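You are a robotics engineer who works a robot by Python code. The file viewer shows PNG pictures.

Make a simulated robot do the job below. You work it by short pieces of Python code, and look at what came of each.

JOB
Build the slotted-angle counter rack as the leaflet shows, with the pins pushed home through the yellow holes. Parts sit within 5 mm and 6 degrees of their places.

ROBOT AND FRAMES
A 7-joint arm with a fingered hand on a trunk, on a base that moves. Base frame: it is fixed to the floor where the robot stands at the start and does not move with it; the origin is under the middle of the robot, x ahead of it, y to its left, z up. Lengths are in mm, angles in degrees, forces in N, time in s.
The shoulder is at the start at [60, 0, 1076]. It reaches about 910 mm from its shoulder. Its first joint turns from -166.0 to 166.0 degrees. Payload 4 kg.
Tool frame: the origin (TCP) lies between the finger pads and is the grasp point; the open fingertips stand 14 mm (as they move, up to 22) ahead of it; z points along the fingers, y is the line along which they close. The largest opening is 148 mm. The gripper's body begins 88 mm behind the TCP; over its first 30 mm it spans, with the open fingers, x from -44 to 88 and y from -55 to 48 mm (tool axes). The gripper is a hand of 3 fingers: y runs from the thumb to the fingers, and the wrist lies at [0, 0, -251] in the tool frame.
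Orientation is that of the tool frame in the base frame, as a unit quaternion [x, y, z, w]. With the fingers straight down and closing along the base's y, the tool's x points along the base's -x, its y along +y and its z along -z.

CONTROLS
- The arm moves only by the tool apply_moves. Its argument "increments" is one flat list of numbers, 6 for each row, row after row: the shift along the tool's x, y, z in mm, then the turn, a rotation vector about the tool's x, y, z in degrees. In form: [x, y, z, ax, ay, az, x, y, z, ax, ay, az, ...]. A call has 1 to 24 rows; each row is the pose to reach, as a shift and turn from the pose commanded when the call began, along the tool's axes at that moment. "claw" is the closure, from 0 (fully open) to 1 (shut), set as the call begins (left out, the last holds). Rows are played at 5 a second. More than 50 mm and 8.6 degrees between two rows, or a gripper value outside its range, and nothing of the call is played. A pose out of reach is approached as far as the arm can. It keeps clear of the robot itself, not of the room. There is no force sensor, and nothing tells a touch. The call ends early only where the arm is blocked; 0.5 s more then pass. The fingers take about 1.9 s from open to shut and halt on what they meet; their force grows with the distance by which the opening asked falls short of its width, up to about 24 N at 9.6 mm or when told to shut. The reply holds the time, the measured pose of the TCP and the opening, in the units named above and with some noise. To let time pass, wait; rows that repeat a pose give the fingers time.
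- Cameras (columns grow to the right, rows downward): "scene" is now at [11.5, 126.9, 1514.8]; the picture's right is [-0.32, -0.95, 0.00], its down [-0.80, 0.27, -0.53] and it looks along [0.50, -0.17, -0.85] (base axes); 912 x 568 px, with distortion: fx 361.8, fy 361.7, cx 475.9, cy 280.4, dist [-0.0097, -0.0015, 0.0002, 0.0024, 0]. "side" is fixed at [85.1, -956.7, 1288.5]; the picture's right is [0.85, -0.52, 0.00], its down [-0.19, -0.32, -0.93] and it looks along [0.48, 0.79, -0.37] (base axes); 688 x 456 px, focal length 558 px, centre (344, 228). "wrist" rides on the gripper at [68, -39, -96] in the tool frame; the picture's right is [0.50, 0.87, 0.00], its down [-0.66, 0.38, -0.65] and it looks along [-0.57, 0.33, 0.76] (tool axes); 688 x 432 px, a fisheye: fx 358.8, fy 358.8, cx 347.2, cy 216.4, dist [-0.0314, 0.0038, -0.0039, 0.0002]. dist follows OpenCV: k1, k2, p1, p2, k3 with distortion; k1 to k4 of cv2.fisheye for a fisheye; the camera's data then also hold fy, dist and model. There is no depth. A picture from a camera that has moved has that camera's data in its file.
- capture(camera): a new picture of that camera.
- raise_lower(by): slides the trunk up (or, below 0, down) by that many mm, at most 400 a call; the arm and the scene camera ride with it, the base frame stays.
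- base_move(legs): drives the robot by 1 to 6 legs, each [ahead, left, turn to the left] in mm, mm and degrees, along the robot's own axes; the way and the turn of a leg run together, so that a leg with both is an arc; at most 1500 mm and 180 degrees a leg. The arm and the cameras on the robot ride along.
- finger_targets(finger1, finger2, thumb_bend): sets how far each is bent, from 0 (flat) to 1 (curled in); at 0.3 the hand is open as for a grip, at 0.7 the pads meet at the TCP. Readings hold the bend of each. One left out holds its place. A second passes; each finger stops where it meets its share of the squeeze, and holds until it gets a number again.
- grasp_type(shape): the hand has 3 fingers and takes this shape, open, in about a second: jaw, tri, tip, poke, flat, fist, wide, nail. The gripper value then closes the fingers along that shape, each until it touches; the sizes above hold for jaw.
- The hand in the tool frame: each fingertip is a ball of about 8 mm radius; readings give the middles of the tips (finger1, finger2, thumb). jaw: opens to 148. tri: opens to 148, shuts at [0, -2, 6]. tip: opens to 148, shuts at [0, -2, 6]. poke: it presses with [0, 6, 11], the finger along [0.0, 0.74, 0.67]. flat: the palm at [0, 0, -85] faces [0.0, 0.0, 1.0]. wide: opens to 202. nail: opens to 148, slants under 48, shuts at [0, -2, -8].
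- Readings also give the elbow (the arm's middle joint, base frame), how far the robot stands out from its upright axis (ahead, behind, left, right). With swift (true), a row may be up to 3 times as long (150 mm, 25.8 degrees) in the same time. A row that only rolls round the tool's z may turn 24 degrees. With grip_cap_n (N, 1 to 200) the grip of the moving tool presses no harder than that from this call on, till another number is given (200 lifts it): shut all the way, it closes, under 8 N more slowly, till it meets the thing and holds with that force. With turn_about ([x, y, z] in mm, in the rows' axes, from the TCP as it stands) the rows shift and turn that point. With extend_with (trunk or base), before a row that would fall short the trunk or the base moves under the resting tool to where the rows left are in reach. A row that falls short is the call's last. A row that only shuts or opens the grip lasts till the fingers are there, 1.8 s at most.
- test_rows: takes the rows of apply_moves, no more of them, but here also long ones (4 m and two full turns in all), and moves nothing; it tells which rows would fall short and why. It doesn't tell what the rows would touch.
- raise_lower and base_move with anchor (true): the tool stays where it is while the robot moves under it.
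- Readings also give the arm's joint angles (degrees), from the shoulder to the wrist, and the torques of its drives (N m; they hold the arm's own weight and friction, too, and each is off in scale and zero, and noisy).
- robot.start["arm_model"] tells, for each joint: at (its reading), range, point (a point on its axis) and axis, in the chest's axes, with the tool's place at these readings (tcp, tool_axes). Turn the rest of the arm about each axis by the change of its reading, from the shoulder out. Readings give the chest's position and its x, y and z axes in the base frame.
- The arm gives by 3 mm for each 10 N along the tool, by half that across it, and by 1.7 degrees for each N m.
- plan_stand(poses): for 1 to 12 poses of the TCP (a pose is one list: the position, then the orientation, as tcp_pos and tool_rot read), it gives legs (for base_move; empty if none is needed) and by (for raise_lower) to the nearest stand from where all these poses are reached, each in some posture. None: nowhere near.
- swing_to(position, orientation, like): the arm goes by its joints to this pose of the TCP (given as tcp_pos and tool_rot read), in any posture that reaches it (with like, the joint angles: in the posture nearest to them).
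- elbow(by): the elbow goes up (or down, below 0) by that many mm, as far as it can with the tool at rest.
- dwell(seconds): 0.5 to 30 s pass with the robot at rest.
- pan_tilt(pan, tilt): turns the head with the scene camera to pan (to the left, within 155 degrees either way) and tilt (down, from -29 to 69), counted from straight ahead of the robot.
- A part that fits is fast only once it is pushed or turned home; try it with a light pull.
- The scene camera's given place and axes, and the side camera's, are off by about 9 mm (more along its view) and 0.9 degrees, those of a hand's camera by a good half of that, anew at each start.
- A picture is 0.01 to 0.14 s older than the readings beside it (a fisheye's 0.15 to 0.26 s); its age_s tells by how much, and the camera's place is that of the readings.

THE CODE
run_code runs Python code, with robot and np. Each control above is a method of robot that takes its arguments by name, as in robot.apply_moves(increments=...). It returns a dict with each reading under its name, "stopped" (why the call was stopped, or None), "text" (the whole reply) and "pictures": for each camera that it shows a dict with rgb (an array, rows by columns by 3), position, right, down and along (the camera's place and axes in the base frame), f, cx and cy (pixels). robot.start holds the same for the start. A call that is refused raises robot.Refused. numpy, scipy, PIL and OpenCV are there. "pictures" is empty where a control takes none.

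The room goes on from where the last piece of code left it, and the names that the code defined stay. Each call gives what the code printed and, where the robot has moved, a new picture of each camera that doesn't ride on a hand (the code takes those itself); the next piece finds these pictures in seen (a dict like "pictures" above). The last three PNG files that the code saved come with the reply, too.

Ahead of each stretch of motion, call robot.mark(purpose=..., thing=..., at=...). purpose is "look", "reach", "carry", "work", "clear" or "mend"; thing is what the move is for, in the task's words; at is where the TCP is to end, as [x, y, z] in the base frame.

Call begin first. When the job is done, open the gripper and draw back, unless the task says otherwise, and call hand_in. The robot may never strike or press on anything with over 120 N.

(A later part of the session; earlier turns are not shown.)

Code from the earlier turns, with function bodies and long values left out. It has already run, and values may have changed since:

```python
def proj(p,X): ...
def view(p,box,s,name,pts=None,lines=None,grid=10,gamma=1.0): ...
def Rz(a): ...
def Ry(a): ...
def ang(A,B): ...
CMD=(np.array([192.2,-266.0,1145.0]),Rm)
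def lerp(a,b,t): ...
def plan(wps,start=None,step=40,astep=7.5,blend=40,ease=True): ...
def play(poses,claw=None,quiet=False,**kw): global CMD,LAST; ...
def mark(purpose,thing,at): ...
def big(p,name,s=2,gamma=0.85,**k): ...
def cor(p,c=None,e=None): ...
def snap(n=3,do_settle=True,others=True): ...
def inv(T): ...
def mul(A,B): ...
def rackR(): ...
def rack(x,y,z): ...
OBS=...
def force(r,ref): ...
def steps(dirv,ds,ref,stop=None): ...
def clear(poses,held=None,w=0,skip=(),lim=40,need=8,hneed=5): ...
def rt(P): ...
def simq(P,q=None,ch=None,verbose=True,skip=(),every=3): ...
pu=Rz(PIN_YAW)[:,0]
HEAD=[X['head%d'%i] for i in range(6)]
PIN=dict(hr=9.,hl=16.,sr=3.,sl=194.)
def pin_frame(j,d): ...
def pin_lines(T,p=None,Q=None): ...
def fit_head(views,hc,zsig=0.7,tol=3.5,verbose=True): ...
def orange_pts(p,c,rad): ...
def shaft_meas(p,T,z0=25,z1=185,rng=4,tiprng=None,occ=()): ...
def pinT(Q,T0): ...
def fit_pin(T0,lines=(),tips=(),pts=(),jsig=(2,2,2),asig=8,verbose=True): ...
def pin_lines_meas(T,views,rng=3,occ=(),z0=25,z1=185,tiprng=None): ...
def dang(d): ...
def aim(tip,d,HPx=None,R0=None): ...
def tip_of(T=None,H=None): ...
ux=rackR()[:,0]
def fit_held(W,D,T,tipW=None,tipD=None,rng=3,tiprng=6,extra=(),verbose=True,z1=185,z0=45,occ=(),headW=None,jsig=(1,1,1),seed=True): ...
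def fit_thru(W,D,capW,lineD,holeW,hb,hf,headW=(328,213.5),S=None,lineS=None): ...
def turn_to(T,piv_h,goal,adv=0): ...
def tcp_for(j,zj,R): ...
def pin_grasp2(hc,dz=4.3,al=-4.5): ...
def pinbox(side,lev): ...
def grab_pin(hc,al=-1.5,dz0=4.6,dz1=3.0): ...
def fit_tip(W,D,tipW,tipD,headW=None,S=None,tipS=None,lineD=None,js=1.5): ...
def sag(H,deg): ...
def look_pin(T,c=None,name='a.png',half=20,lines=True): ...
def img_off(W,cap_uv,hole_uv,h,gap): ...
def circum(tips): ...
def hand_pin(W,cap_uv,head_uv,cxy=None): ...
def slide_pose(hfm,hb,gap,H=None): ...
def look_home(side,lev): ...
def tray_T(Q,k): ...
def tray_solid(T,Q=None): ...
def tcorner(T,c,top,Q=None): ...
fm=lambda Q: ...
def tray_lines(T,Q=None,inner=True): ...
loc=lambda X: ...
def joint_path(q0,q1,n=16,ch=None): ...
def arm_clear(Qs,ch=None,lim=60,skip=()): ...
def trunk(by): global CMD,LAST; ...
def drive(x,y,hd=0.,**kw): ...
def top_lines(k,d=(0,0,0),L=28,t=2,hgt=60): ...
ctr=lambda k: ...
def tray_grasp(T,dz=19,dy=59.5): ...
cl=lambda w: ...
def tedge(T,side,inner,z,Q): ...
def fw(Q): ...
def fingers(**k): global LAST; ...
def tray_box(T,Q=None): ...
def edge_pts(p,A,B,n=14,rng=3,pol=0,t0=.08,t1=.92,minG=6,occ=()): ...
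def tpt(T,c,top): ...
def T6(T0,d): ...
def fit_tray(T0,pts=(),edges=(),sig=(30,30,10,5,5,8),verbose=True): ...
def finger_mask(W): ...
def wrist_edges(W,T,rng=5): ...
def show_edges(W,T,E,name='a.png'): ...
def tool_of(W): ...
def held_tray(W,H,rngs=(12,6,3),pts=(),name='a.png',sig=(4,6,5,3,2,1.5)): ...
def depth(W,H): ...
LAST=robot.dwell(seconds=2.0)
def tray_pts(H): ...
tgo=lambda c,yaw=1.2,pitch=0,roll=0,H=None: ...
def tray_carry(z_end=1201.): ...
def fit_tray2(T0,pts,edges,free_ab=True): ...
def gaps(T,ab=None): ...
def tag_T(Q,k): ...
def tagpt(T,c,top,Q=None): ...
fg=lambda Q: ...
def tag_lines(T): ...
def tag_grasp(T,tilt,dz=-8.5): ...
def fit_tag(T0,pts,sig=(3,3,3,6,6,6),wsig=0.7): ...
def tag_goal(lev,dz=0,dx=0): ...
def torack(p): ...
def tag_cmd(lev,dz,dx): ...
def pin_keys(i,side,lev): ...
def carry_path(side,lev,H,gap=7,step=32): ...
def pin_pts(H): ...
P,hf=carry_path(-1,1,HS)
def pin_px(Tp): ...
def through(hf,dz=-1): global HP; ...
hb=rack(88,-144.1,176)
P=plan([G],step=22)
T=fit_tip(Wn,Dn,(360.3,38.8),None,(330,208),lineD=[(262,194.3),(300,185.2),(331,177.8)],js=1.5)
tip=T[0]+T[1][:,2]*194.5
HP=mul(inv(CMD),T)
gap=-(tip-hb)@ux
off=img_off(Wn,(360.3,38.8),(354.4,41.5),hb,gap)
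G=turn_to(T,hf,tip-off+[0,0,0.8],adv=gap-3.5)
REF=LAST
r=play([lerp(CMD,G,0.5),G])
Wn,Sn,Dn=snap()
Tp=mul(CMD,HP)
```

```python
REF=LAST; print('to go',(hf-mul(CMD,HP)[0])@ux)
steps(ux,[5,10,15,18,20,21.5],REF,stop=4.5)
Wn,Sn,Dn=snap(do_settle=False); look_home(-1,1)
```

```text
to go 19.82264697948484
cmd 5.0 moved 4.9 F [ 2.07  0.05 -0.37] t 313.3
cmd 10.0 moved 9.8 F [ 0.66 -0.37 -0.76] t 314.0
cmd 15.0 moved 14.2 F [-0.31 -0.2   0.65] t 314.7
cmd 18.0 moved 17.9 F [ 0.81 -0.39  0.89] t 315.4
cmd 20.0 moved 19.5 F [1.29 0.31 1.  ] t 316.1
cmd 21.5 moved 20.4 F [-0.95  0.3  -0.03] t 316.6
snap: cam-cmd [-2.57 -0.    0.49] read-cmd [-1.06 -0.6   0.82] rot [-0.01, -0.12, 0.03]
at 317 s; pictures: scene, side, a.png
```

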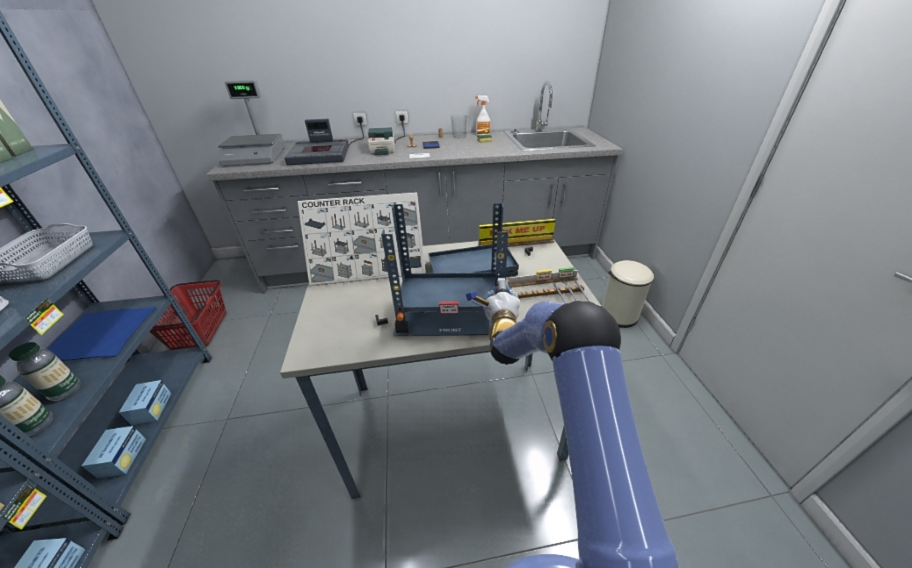

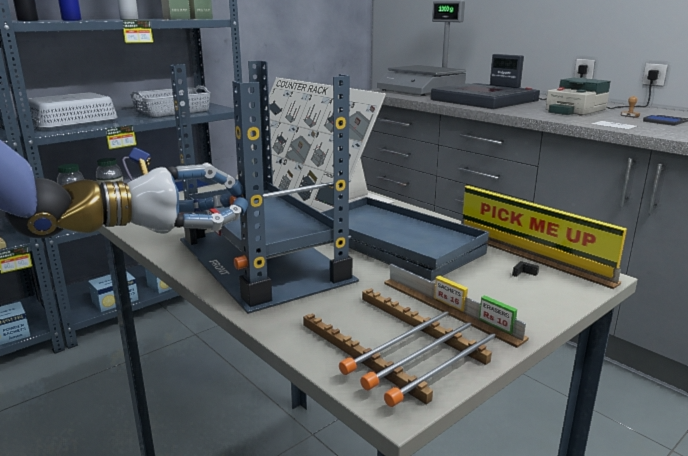

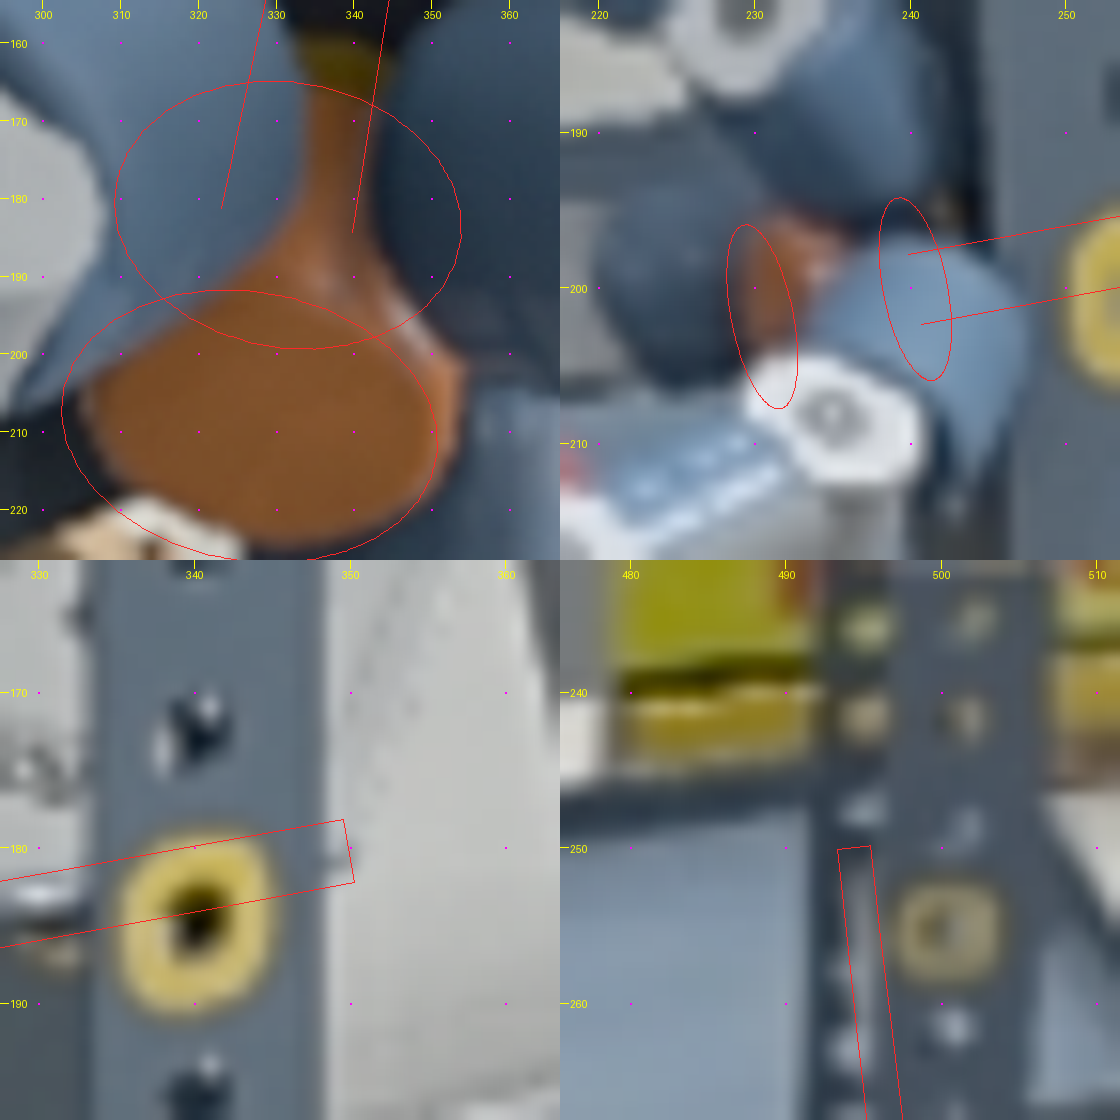

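```python
OBS['pin1R']=(rack(-1,-144.1,175),rackR(),np.array([105.,9,9]))
def to_next_pin(i,back=45):
    g=pin_grasp2(HEAD[i]+[1.6,-0.8,0],4.3,-2.2); hov=(g[0]-g[1][:,2]*32,g[1]); p0,R0=CMD
    A=(p0-ux*back,R0); B=(hov[0]-hov[1][:,2]*45+[0,0,12],hov[1]); M=lerp(A,B,0.5); M=(M[0]-ux*25,M[1])
    return plan([(*A,20),(*M,80),(*B,30),hov],start=(p0-ux*1,R0),step=38)
P=to_next_pin(3); clear(P[2:],w=24,need=5); simq(P,every=6); 
mark('clear','pin',P[2][0])
r=play([CMD],claw=cl(24),quiet=True); print(r['gripper_width'],r['clock'])
r=play(P[:2],quiet=True)
mark('reach','pin',P[-1][0]); r=play(P[2:],claw=cl(22))
Wn,Sn,Dn=snap()
hc=fit_head([Wn,Dn],HEAD[3]+[1,0,0]); print(hc-HEAD[3])
Tp=pin_frame(hc+pu*PIN['hl']/2,pu); look_pin(Tp,c=hc,half=30)
view(cor(Dn),(220,60,370,320),4,'b.png',lines=top_lines('FR')+top_lines('BR')+pin_lines(pin_frame(hf+[0,0,-1],ux),cor(Dn)))
```

```text
10 rows; clearances {('table', 'hand'): (12, 9.0, 11), ('pins', 'hand'): (6, 9.0, 15)}
0 [ -1  56  12  93  11 -53  44] err 0.0 elbow [-114. -277. 1311.]
6 [ 20  61   7  94 -27 -53  65] err 0.0 elbow [-116. -391. 1280.]
11 [ 25  80   6  61 -51 -41  86] err 0.0 elbow [-104. -428. 1174.]
forearm clearance {} max q4 102
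25.2 317.9
t 321.5 stopped None tcp [ 356.7 -458.2  885.5] err [-1.65 -0.02  1.18] rot err [-0.3   0.04 -0.05] w 22.4 
  q [25.0, 79.6, 5.6, 61.1, -50.5, -41.6, 86.1] tq [-0.61, -21.09, 1.05, -5.45, 0.32, -0.8, -0.01] 
  tips [[17.3, 9.1, 6.0], [-15.8, 9.3, 5.2], [0.7, -19.8, 6.0]] elbow [-104.0, -428.4, 1177.3] chest [-472.0, -290.8, 1149.9]
snap: cam-cmd [-1.91  0.41  0.28] read-cmd [-1.65  0.18  1.28] rot [-0.21, 0.05, -0.02]
n 61 rms 0.75
   c [397.2, -449.52, 869.48] +- [0.33, 0.15, 0.21]
[ 2.18  0.87 -0.71]
at 322 s; pictures: scene, side, a.png, b.png
```

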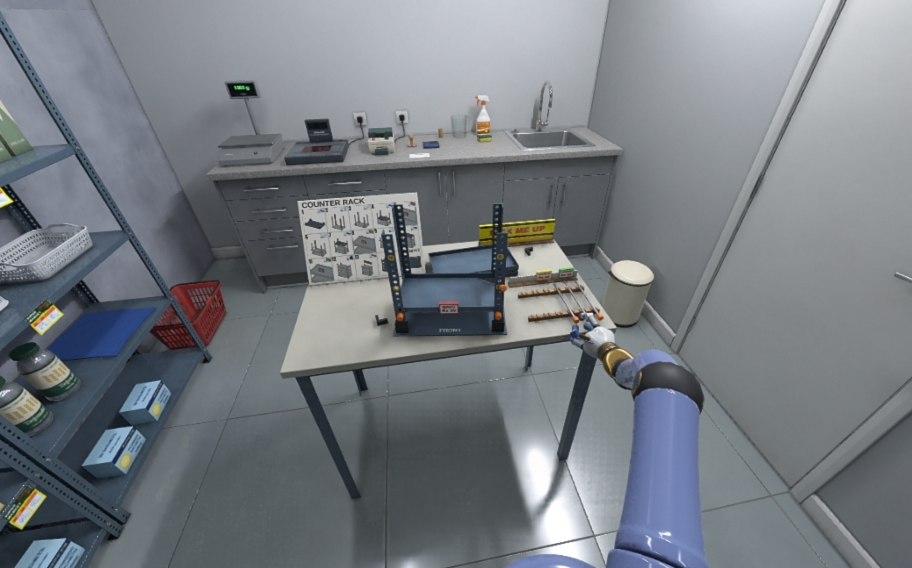

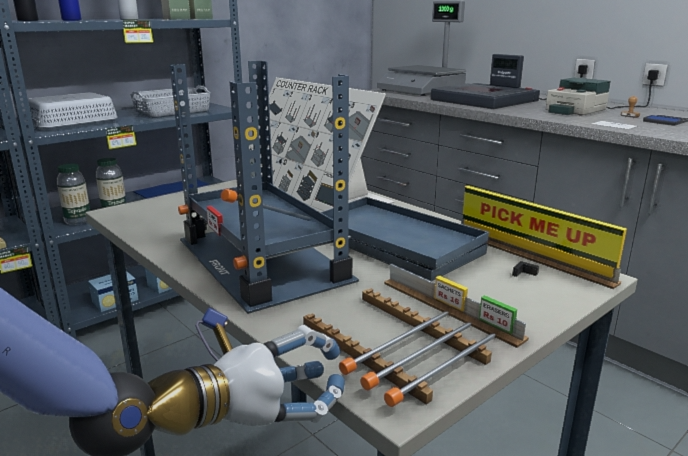

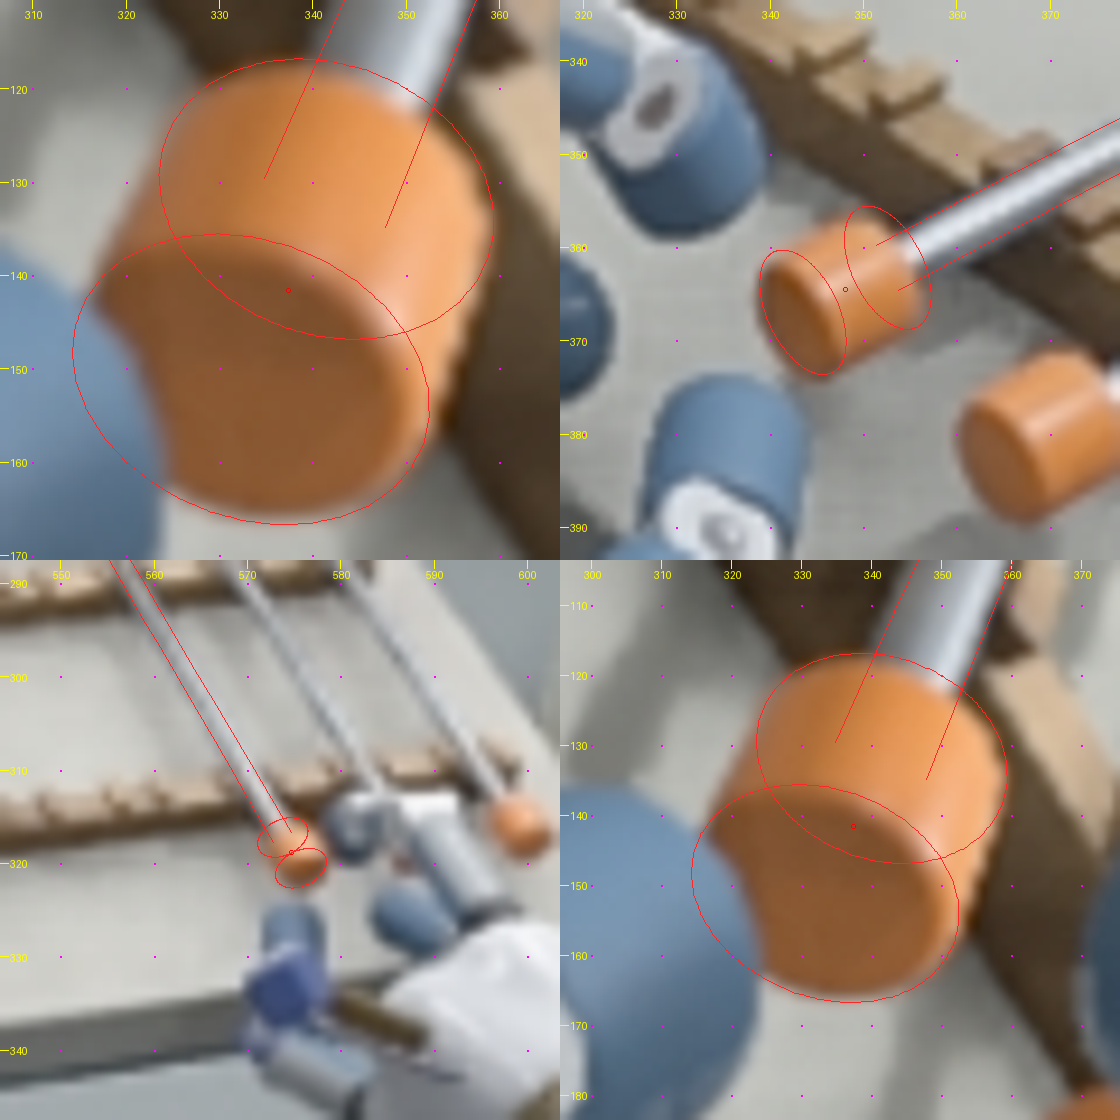

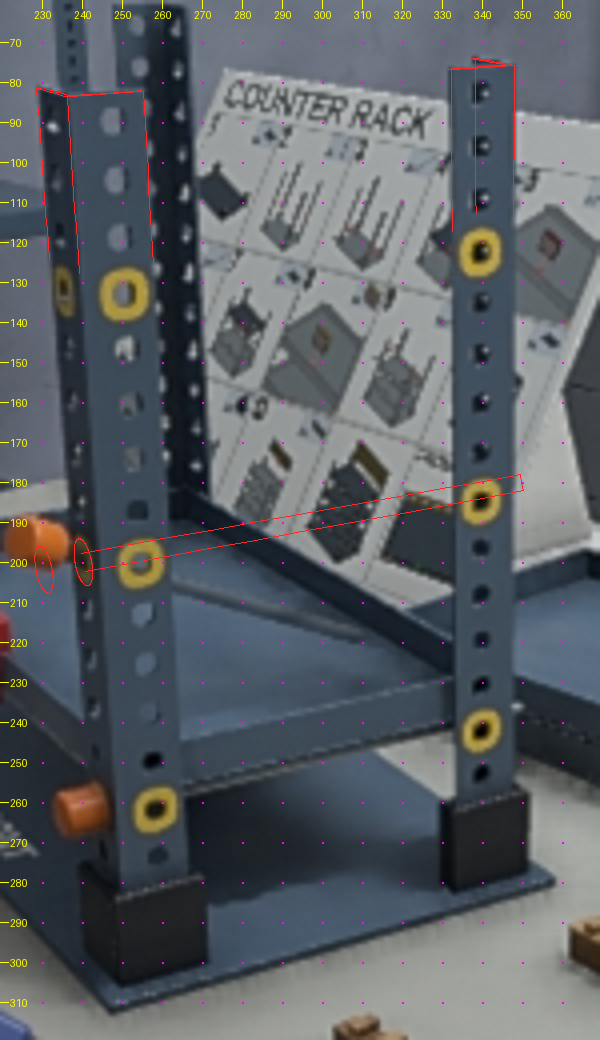

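```python
view(cor(Dn),(215,170,345,240),9,'a.png',gamma=0.7)
view(cor(Sn),(470,250,530,330),12,'b.png',gamma=0.7)
big(Wn,'c.png',2)
```

```text
at 322 s; pictures: a.png, b.png, c.png
```

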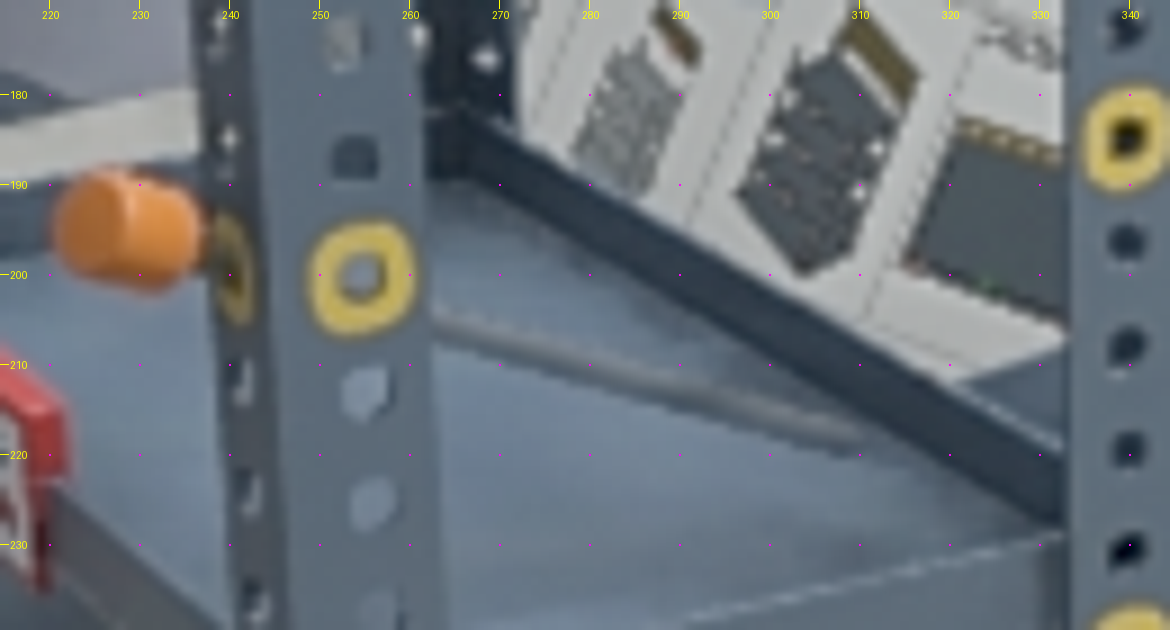

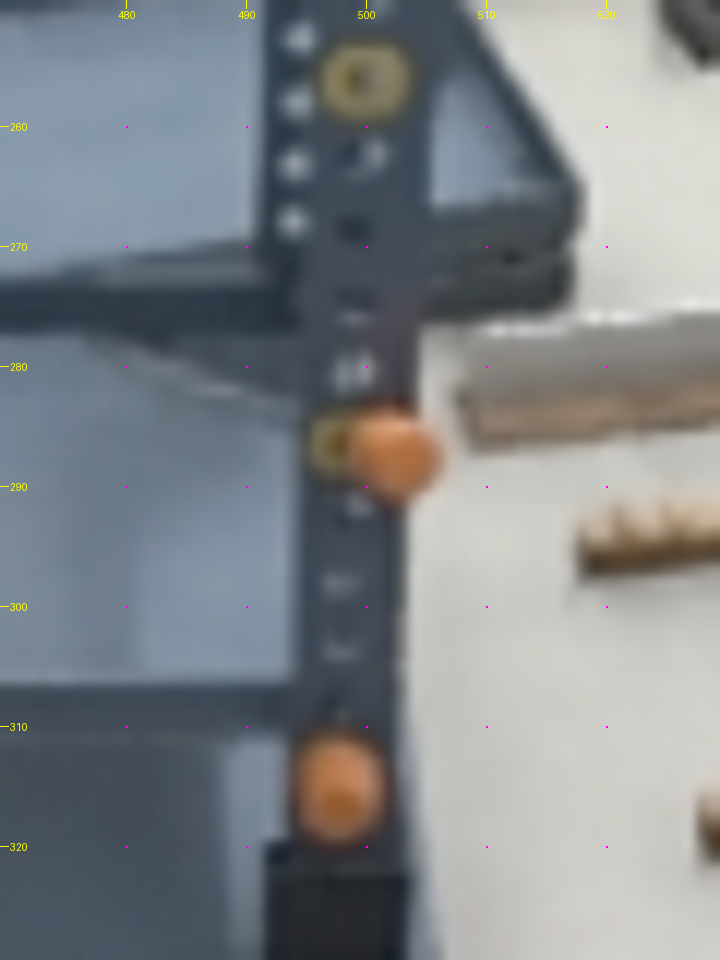

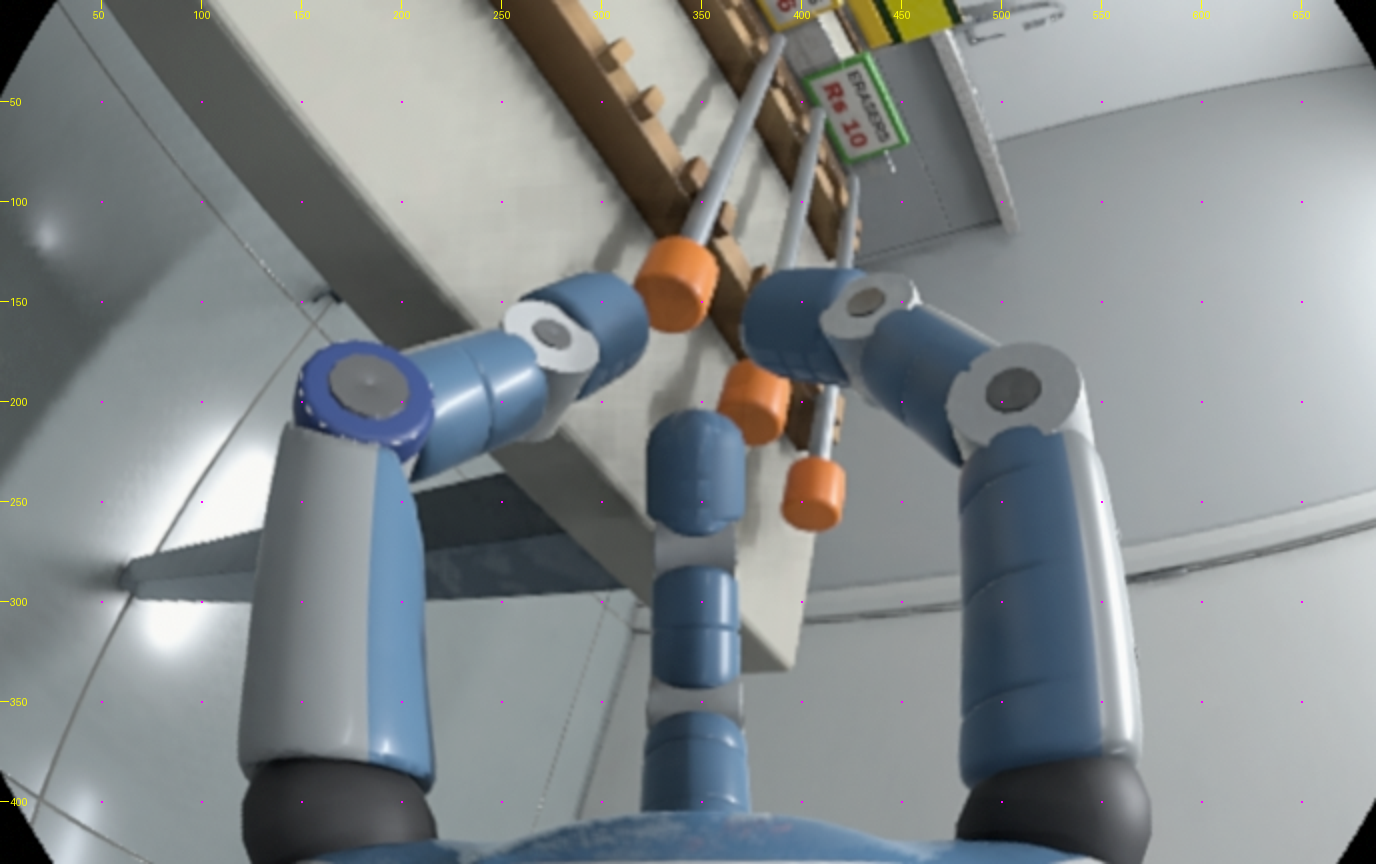

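```python
hfR=rack(-90,-144.1,176); hbR=rack(88,-144.1,176)
d0=Rz(12)@Ry(28)@np.array([1.,0,0]); T0=pin_frame(hfR-d0*8,d0)
Tm=fit_pin(T0,lines=[(Dn,[(264,205.8),(290,213),(305,217.3)],0.5),(Sn,[(481,278.8),(488,281.5)],0.5)],pts=[(Dn,194.5,(310.5,218.7),1.0),(Dn,-7.75,(228.7,195.2),0.4),(Sn,-7.75,(502.4,287.3),0.4),(Dn,-15.5,(224.2,194.3),0.7)],jsig=(6,4,4),asig=15)
print(Tm[0],dang(Tm[1][:,2]),'tip',torack(Tm[0]+Tm[1][:,2]*194.5),'at hole',torack(Tm[0]+Tm[1][:,2]*((hfR+ux*1.5-Tm[0])@ux)/(Tm[1][:,2]@ux)),'j',torack(Tm[0]))
view(cor(Dn),(215,170,345,240),9,'a.png',gamma=0.7,lines=pin_lines(Tm,cor(Dn)))
view(cor(Sn),(470,250,530,330),12,'b.png',gamma=0.7,lines=pin_lines(Tm,cor(Sn)))
```

```text
n 18 rms 0.70
   j [0.82, 3.25, -9.47] +- [0.42, 0.91, 0.81]
   a [1.08, -8.54] +- [0.24, 0.57]
  res [0.6, 0.1, 0.1, 0.5, 0.5, 0.6, 0.3, -0.3, 0.4, -0.4, -0.1, 0.8, -0.1]
[ 345.25 -208.4  1035.07] [21.55, -26.6] tip [ 58.9  -89.63  97.84] at hole [ -88.5  -144.3   176.56] j [-104.16 -150.11  184.92]
at 322 s; pictures: a.png, b.png
```

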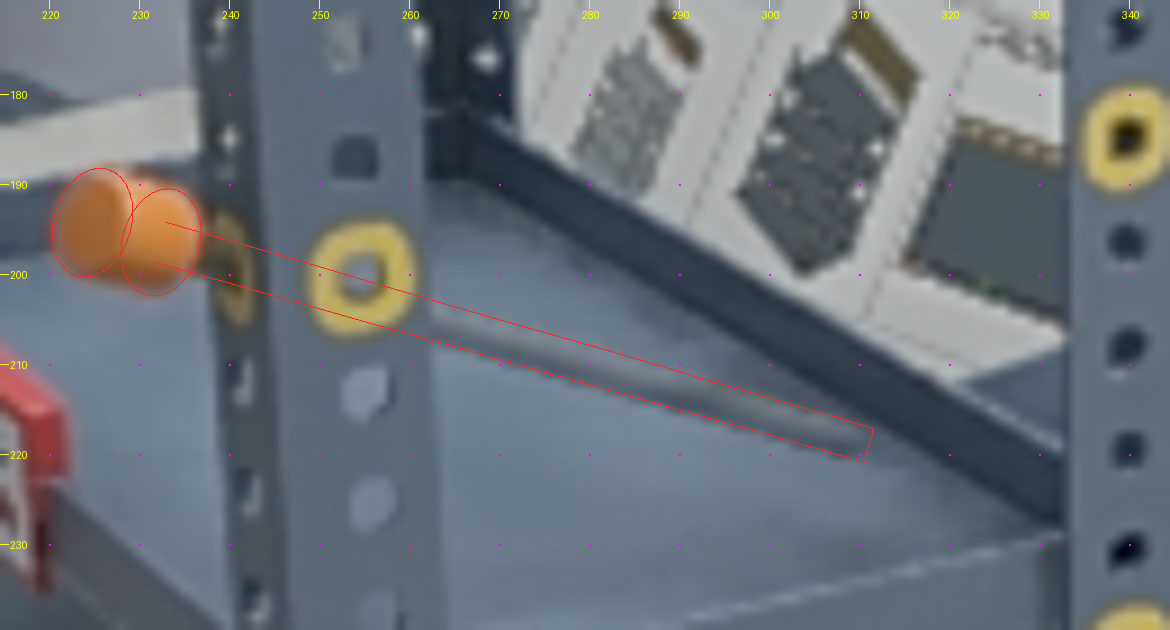

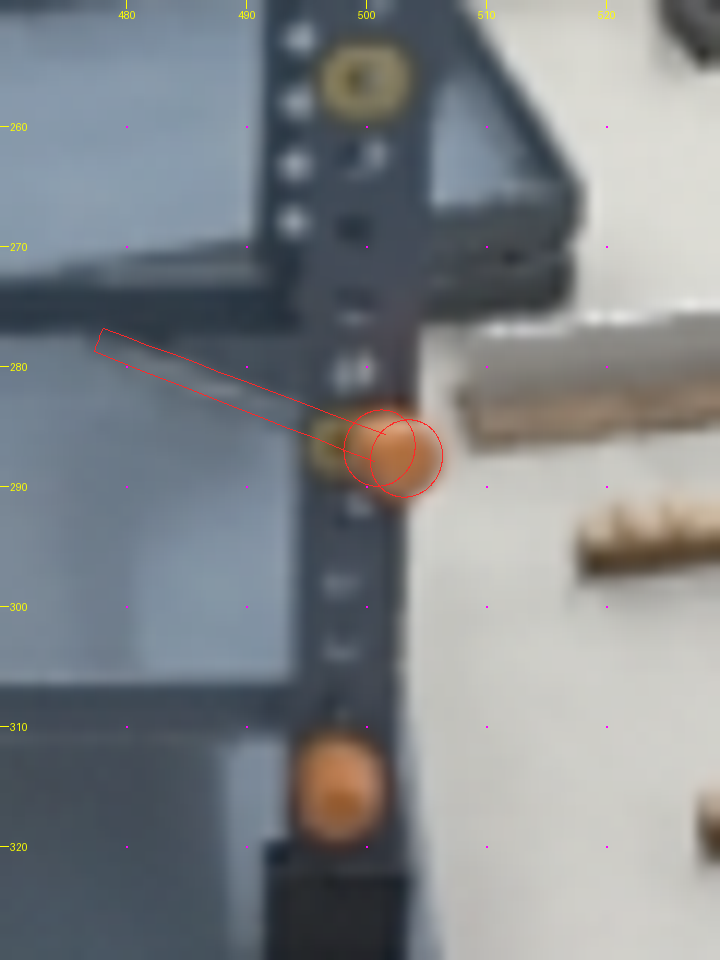

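```python
dm=Tm[1][:,2]; OBS['pin1R']=(Tm[0]+dm*90,Tm[1],np.array([9.,9,106]))
HP=grab_pin(hc,al=-2.0); print(LAST['gripper_width'])
mark('carry','pin',rack(-90,144.1,176)-ux*215)
r=play(plan([(CMD[0]+[0,0,38],CMD[1])],step=14))
Wn,Sn,Dn=snap(); Tp=mul(CMD,sag(HP,5)); hf=rack(-90,144.1,176); look_pin(Tp); pin_px(Tp)
```

```text
t 324.0 stopped None tcp [ 388.6 -451.2  874.6] err [-0.93 -0.28  0.57] rot err [-0.21  0.05  0.21] w 15.3 
  q [22.5, 86.6, 5.6, 46.7, -55.3, -36.3, 93.8] tq [-0.46, -20.55, 0.7, -6.39, 0.29, -0.7, 0.0] 
  tips [[11.9, 7.4, 6.2], [-14.9, 9.4, 6.4], [-0.3, -17.2, 6.2]] elbow [-99.9, -415.4, 1135.4] chest [-472.0, -290.8, 1149.9]
15.3
t 325.4 stopped None tcp [ 389.8 -450.9  911.9] err [ 0.27  0.02 -0.13] rot err [-0.14  0.06 -0.06] w 15.1 
  q [22.8, 80.4, 5.8, 52.7, -55.2, -35.8, 93.9] tq [-0.26, -21.36, 0.87, -7.05, 0.3, -0.99, 0.05] 
  tips [[7.5, 5.1, 4.5], [-13.2, 9.0, 5.0], [0.0, -13.5, 4.8]] elbow [-100.0, -417.1, 1170.9] chest [-471.9, -290.8, 1149.9]
snap: cam-cmd [-1.    0.7   0.12] read-cmd [ 0.27  0.12 -0.23] rot [-0.14, 0.1, 0.02]
capW [[379.69  35.29]] tipD [[449.6  299.64]] headW [[338.24 199.45]] holeW [[ 162.04 -281.45]] holeD [[181.63 158.46]]
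at 326 s; pictures: scene, side, a.png
```

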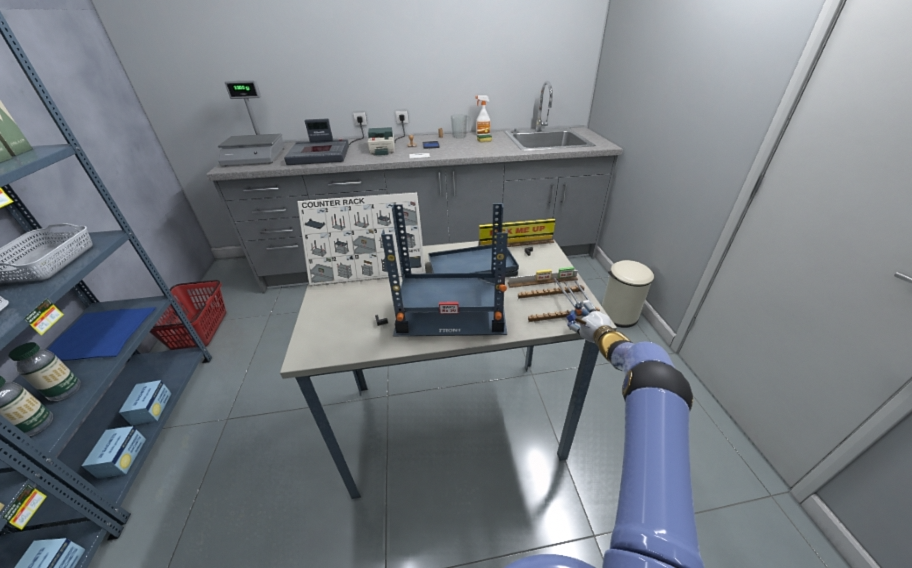

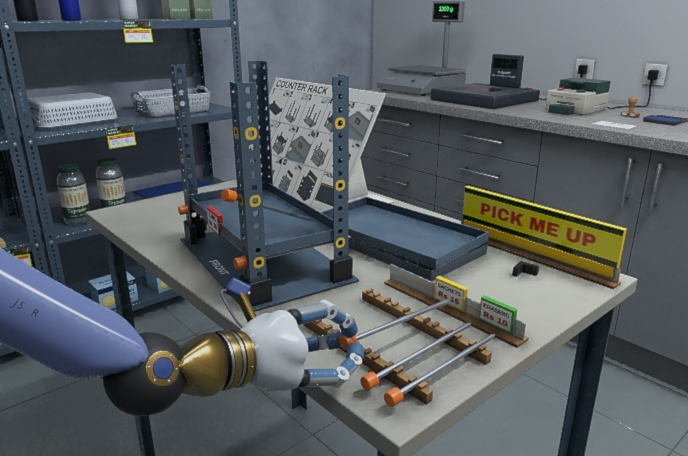

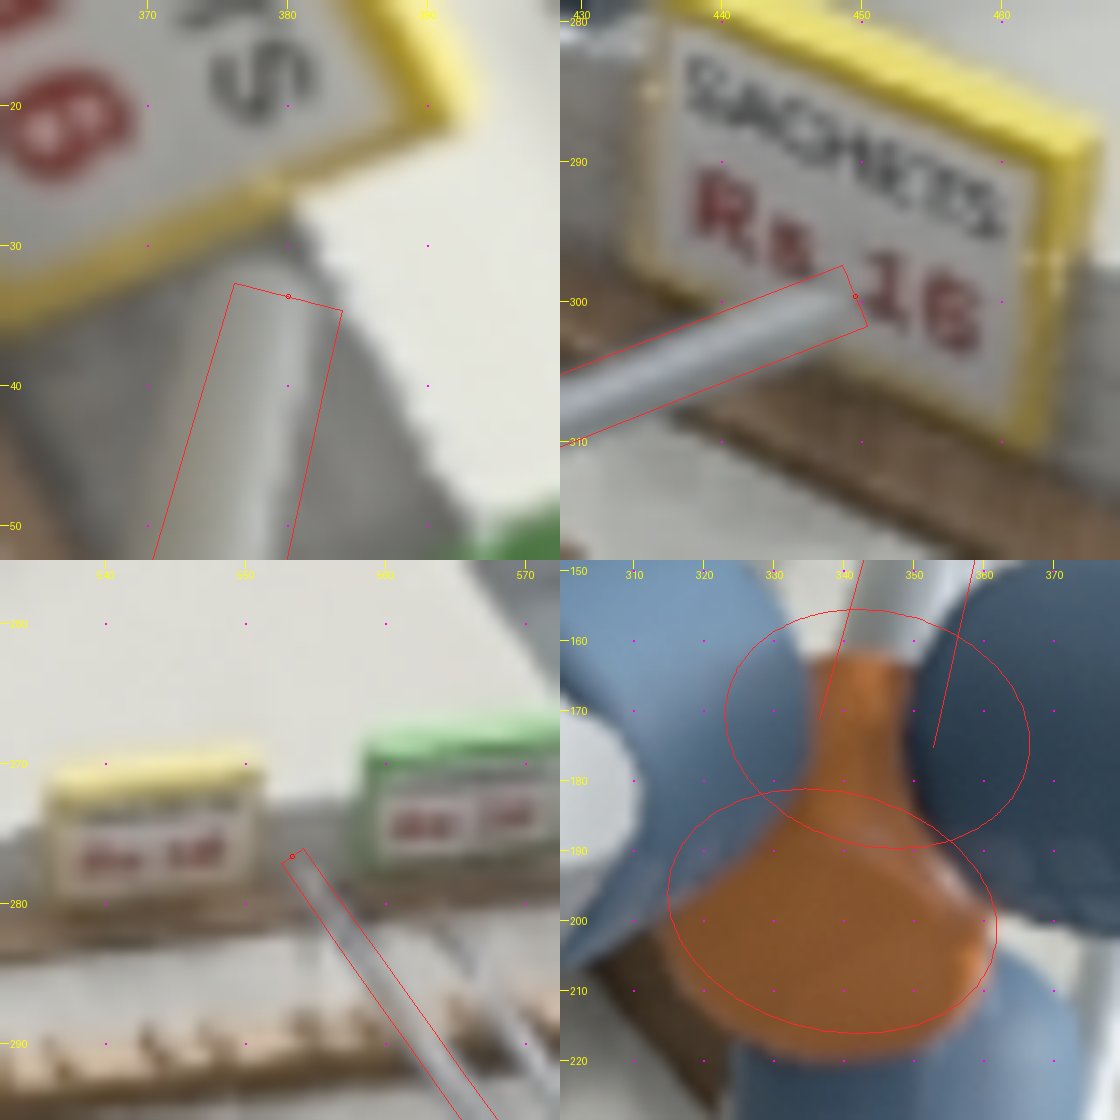

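```python
T=fit_tip(Wn,Dn,(378.2,35.3),(449.3,300),(337,204),js=2.5); HP=mul(inv(CMD),T); HS=sag(HP,5.5)
t0=tip_of(H=HS); z=hf[2]
W0=(CMD[0]+[-12,3,42],CMD[1]); W1=aim([405,-330,975],Rz(7)@[1,0,0],HS); W2=aim([315,-265,985],Rz(3)@[1,0,0],HS); W3=aim([312,-130,992],ux,HS); W4=aim(hf-ux*40,ux,HS); G=aim(hf-ux*7,ux,HS)
P=plan([(*W0,35),(*W1,60),(*W2,35),(*W3,50),(*W4,24),G],step=36)
clear(P[1:],held=pin_pts(HS),w=16,hneed=4); Qs=simq(P,every=5); rt(P)
```

```text
n 11 rms 0.39
   j [-2.08, 1.45, -0.38] +- [0.83, 0.82, 0.97]
   a [-4.85, -0.59] +- [0.22, 0.32]
  res [0.3, 0.0, -0.3, 0.2, 0.1, -0.2]
pin junction [ 404.71 -449.62  905.39] dir [10.94, -4.85] tip [ 594.99 -412.85  888.95] in hand [-2.88  0.01 16.36]
22 rows; clearances {('pins', 'held'): (36, 0.0), ('postFL', 'held'): (7, 21.0)}
0 [ 23  77   6  57 -54 -36  92] err 0.0 elbow [-101. -418. 1191.]
5 [ 24  57   8 108 -27 -66  61] err 0.0 elbow [-133. -405. 1304.]
10 [ 19  54  20 138  -7 -93  43] err 0.0 elbow [-131. -371. 1322.]
15 [  0  59  38 129  21 -99  31] err 0.0 elbow [-109. -266. 1299.]
20 [-16  67  50 104  31 -98  14] err 0.0 elbow [-112. -175. 1258.]
22 [-12  73  55  99  25 -95   7] err 0.0 elbow [ -99. -190. 1231.]
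forearm clearance {} max q4 138
every row is in reach
at 326 s; pictures: scene, side
```

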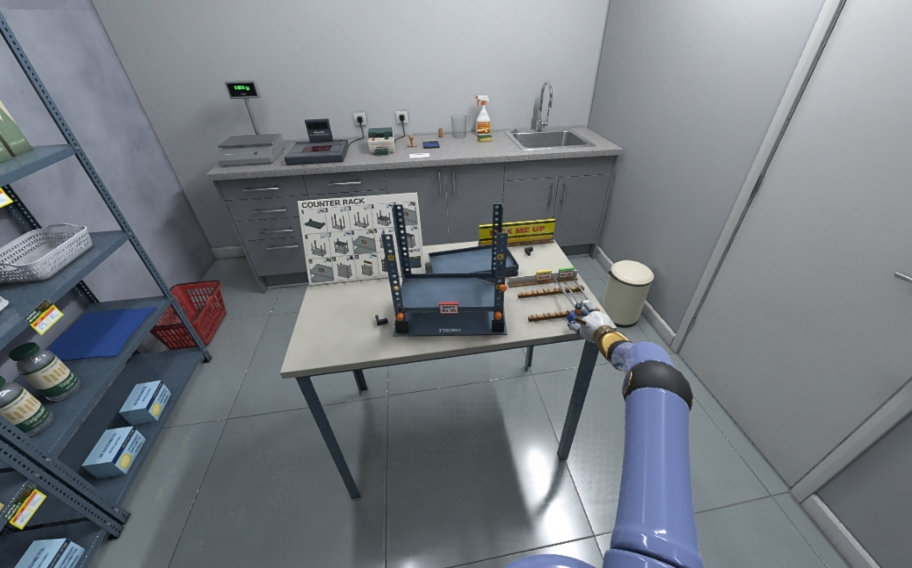

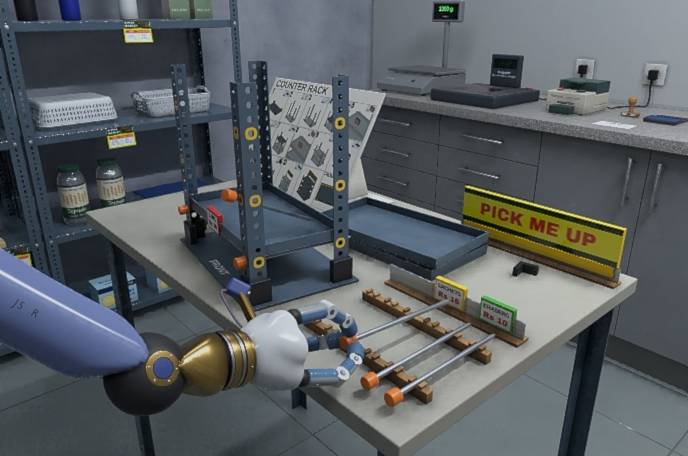

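```python
mark('carry','pin',P[-1][0]); r=play(P); HP=HS
Wn,Sn,Dn=snap(); Tp=mul(CMD,HP); look_pin(Tp,half=24); pin_px(Tp)
```

```text
t 331.0 stopped None tcp [ 136.8   81.6 1030.3] err [ 1.17 -1.49 -0.42] rot err [-0.01  0.07  0.38] w 14.9 
  q [-21.3, 62.8, 39.8, 98.9, 36.3, -88.1, 18.3] tq [0.1, -18.09, 4.04, -4.02, -0.93, -0.82, 0.05] 
  tips [[6.8, 3.6, 3.9], [-14.2, 8.3, 4.9], [0.0, -13.5, 4.8]] elbow [-130.4, -150.4, 1276.6] chest [-472.0, -290.5, 1150.0]
snap: cam-cmd [-0.19 -1.9  -1.5 ] read-cmd [ 1.17 -1.69 -0.42] rot [-0.09, 0.09, 0.33]
capW [[359.14  44.14]] tipD [[177.97 158.96]] headW [[338.03 201.49]] holeW [[359.64  40.57]] holeD [[181.63 158.46]]
at 331 s; pictures: scene, side, a.png
```

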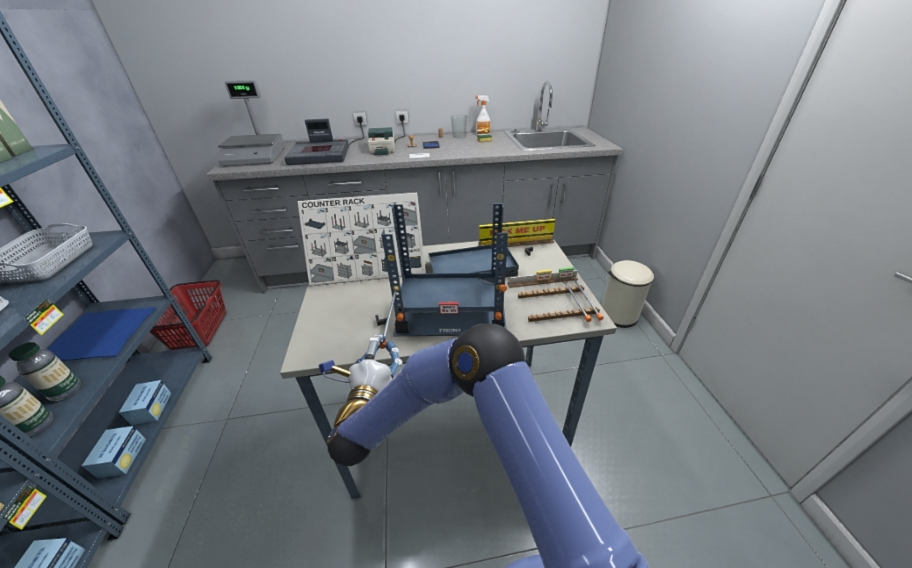

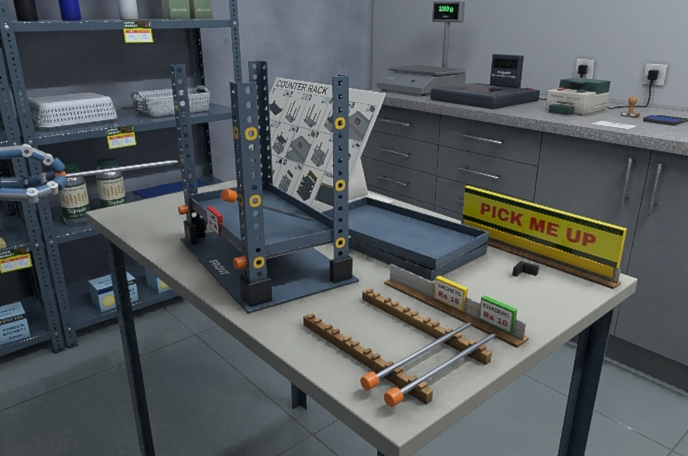

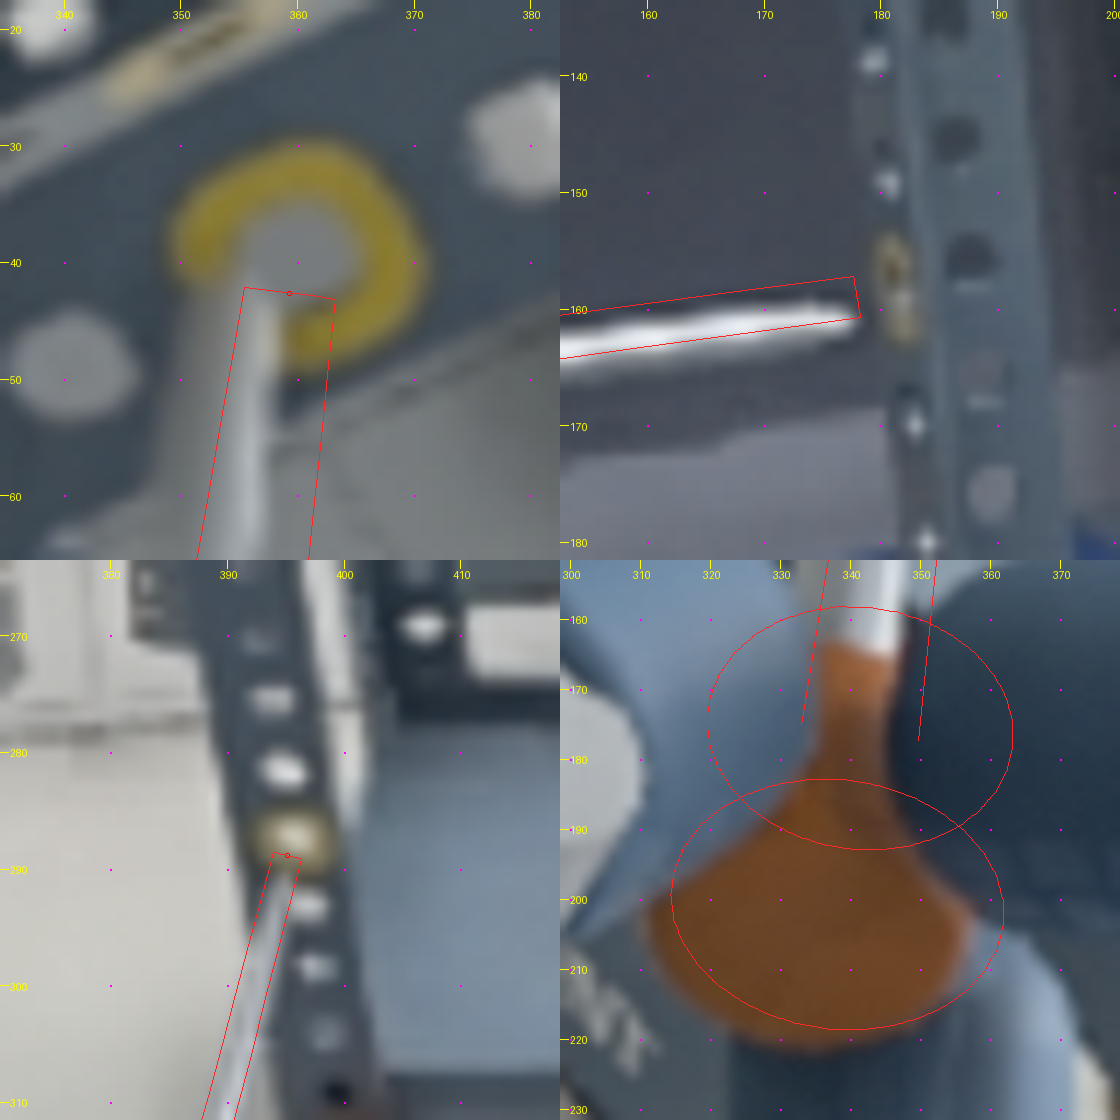

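```python
T=fit_tip(Wn,Dn,(354.3,44.3),(177.6,161.2),(333.5,205),js=2)
tip=T[0]+T[1][:,2]*194.5; gap=-(tip-hf)@ux
off=img_off(Wn,(354.3,44.3),(360.1,39.5),hf,gap); print('img off',off,'abs off',tip-hf,gap)
HP=mul(inv(CMD),T)
G=aim(tip-off+ux*(gap-2.8)+[0,0,1.5],Ry(0.3)@ux); print(G[0]-CMD[0]); r=play([lerp(CMD,G,.5),G])
Wn,Sn,Dn=snap(); Tp=mul(CMD,HP); look_pin(Tp,half=18,lines=False); pin_px(Tp)
```

```text
n 11 rms 0.43
   j [-2.15, 0.09, -0.62] +- [0.55, 0.66, 0.78]
   a [-0.54, -0.59] +- [0.22, 0.28]
  res [-0.3, 0.4, -0.1, -0.7, 0.2, -0.1]
pin junction [ 151.17   81.72 1024.  ] dir [1.79, -0.54] tip [ 345.56   87.8  1022.16] in hand [-5.49 -1.37 16.01]
img off [-0.03  1.27 -4.48] abs off [-7.68  1.75 -3.99] 7.64289216398052
[4.8  0.99 5.09]
t 332.1 stopped None tcp [ 140.8   83.8 1034.8] err [ 0.37 -0.28 -1.01] rot err [-0.02  0.02  0.2 ] w 14.6 
  q [-21.7, 62.8, 39.9, 97.5, 37.0, -88.1, 17.4] tq [-0.48, -17.53, 4.21, -4.01, -0.88, -0.88, 0.02] 
  tips [[6.8, 3.6, 3.9], [-14.2, 8.3, 4.9], [0.0, -13.5, 4.8]] elbow [-132.0, -150.4, 1279.1] chest [-472.0, -290.4, 1150.0]
snap: cam-cmd [-0.5  -0.61 -0.14] read-cmd [ 0.27 -0.48 -1.11] rot [-0.09, 0.05, 0.11]
capW [[353.82  44.71]] tipD [[179.96 157.57]] headW [[334.23 205.6 ]] holeW [[352.54  43.86]] holeD [[181.63 158.46]]
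at 333 s; pictures: scene, side, a.png
```

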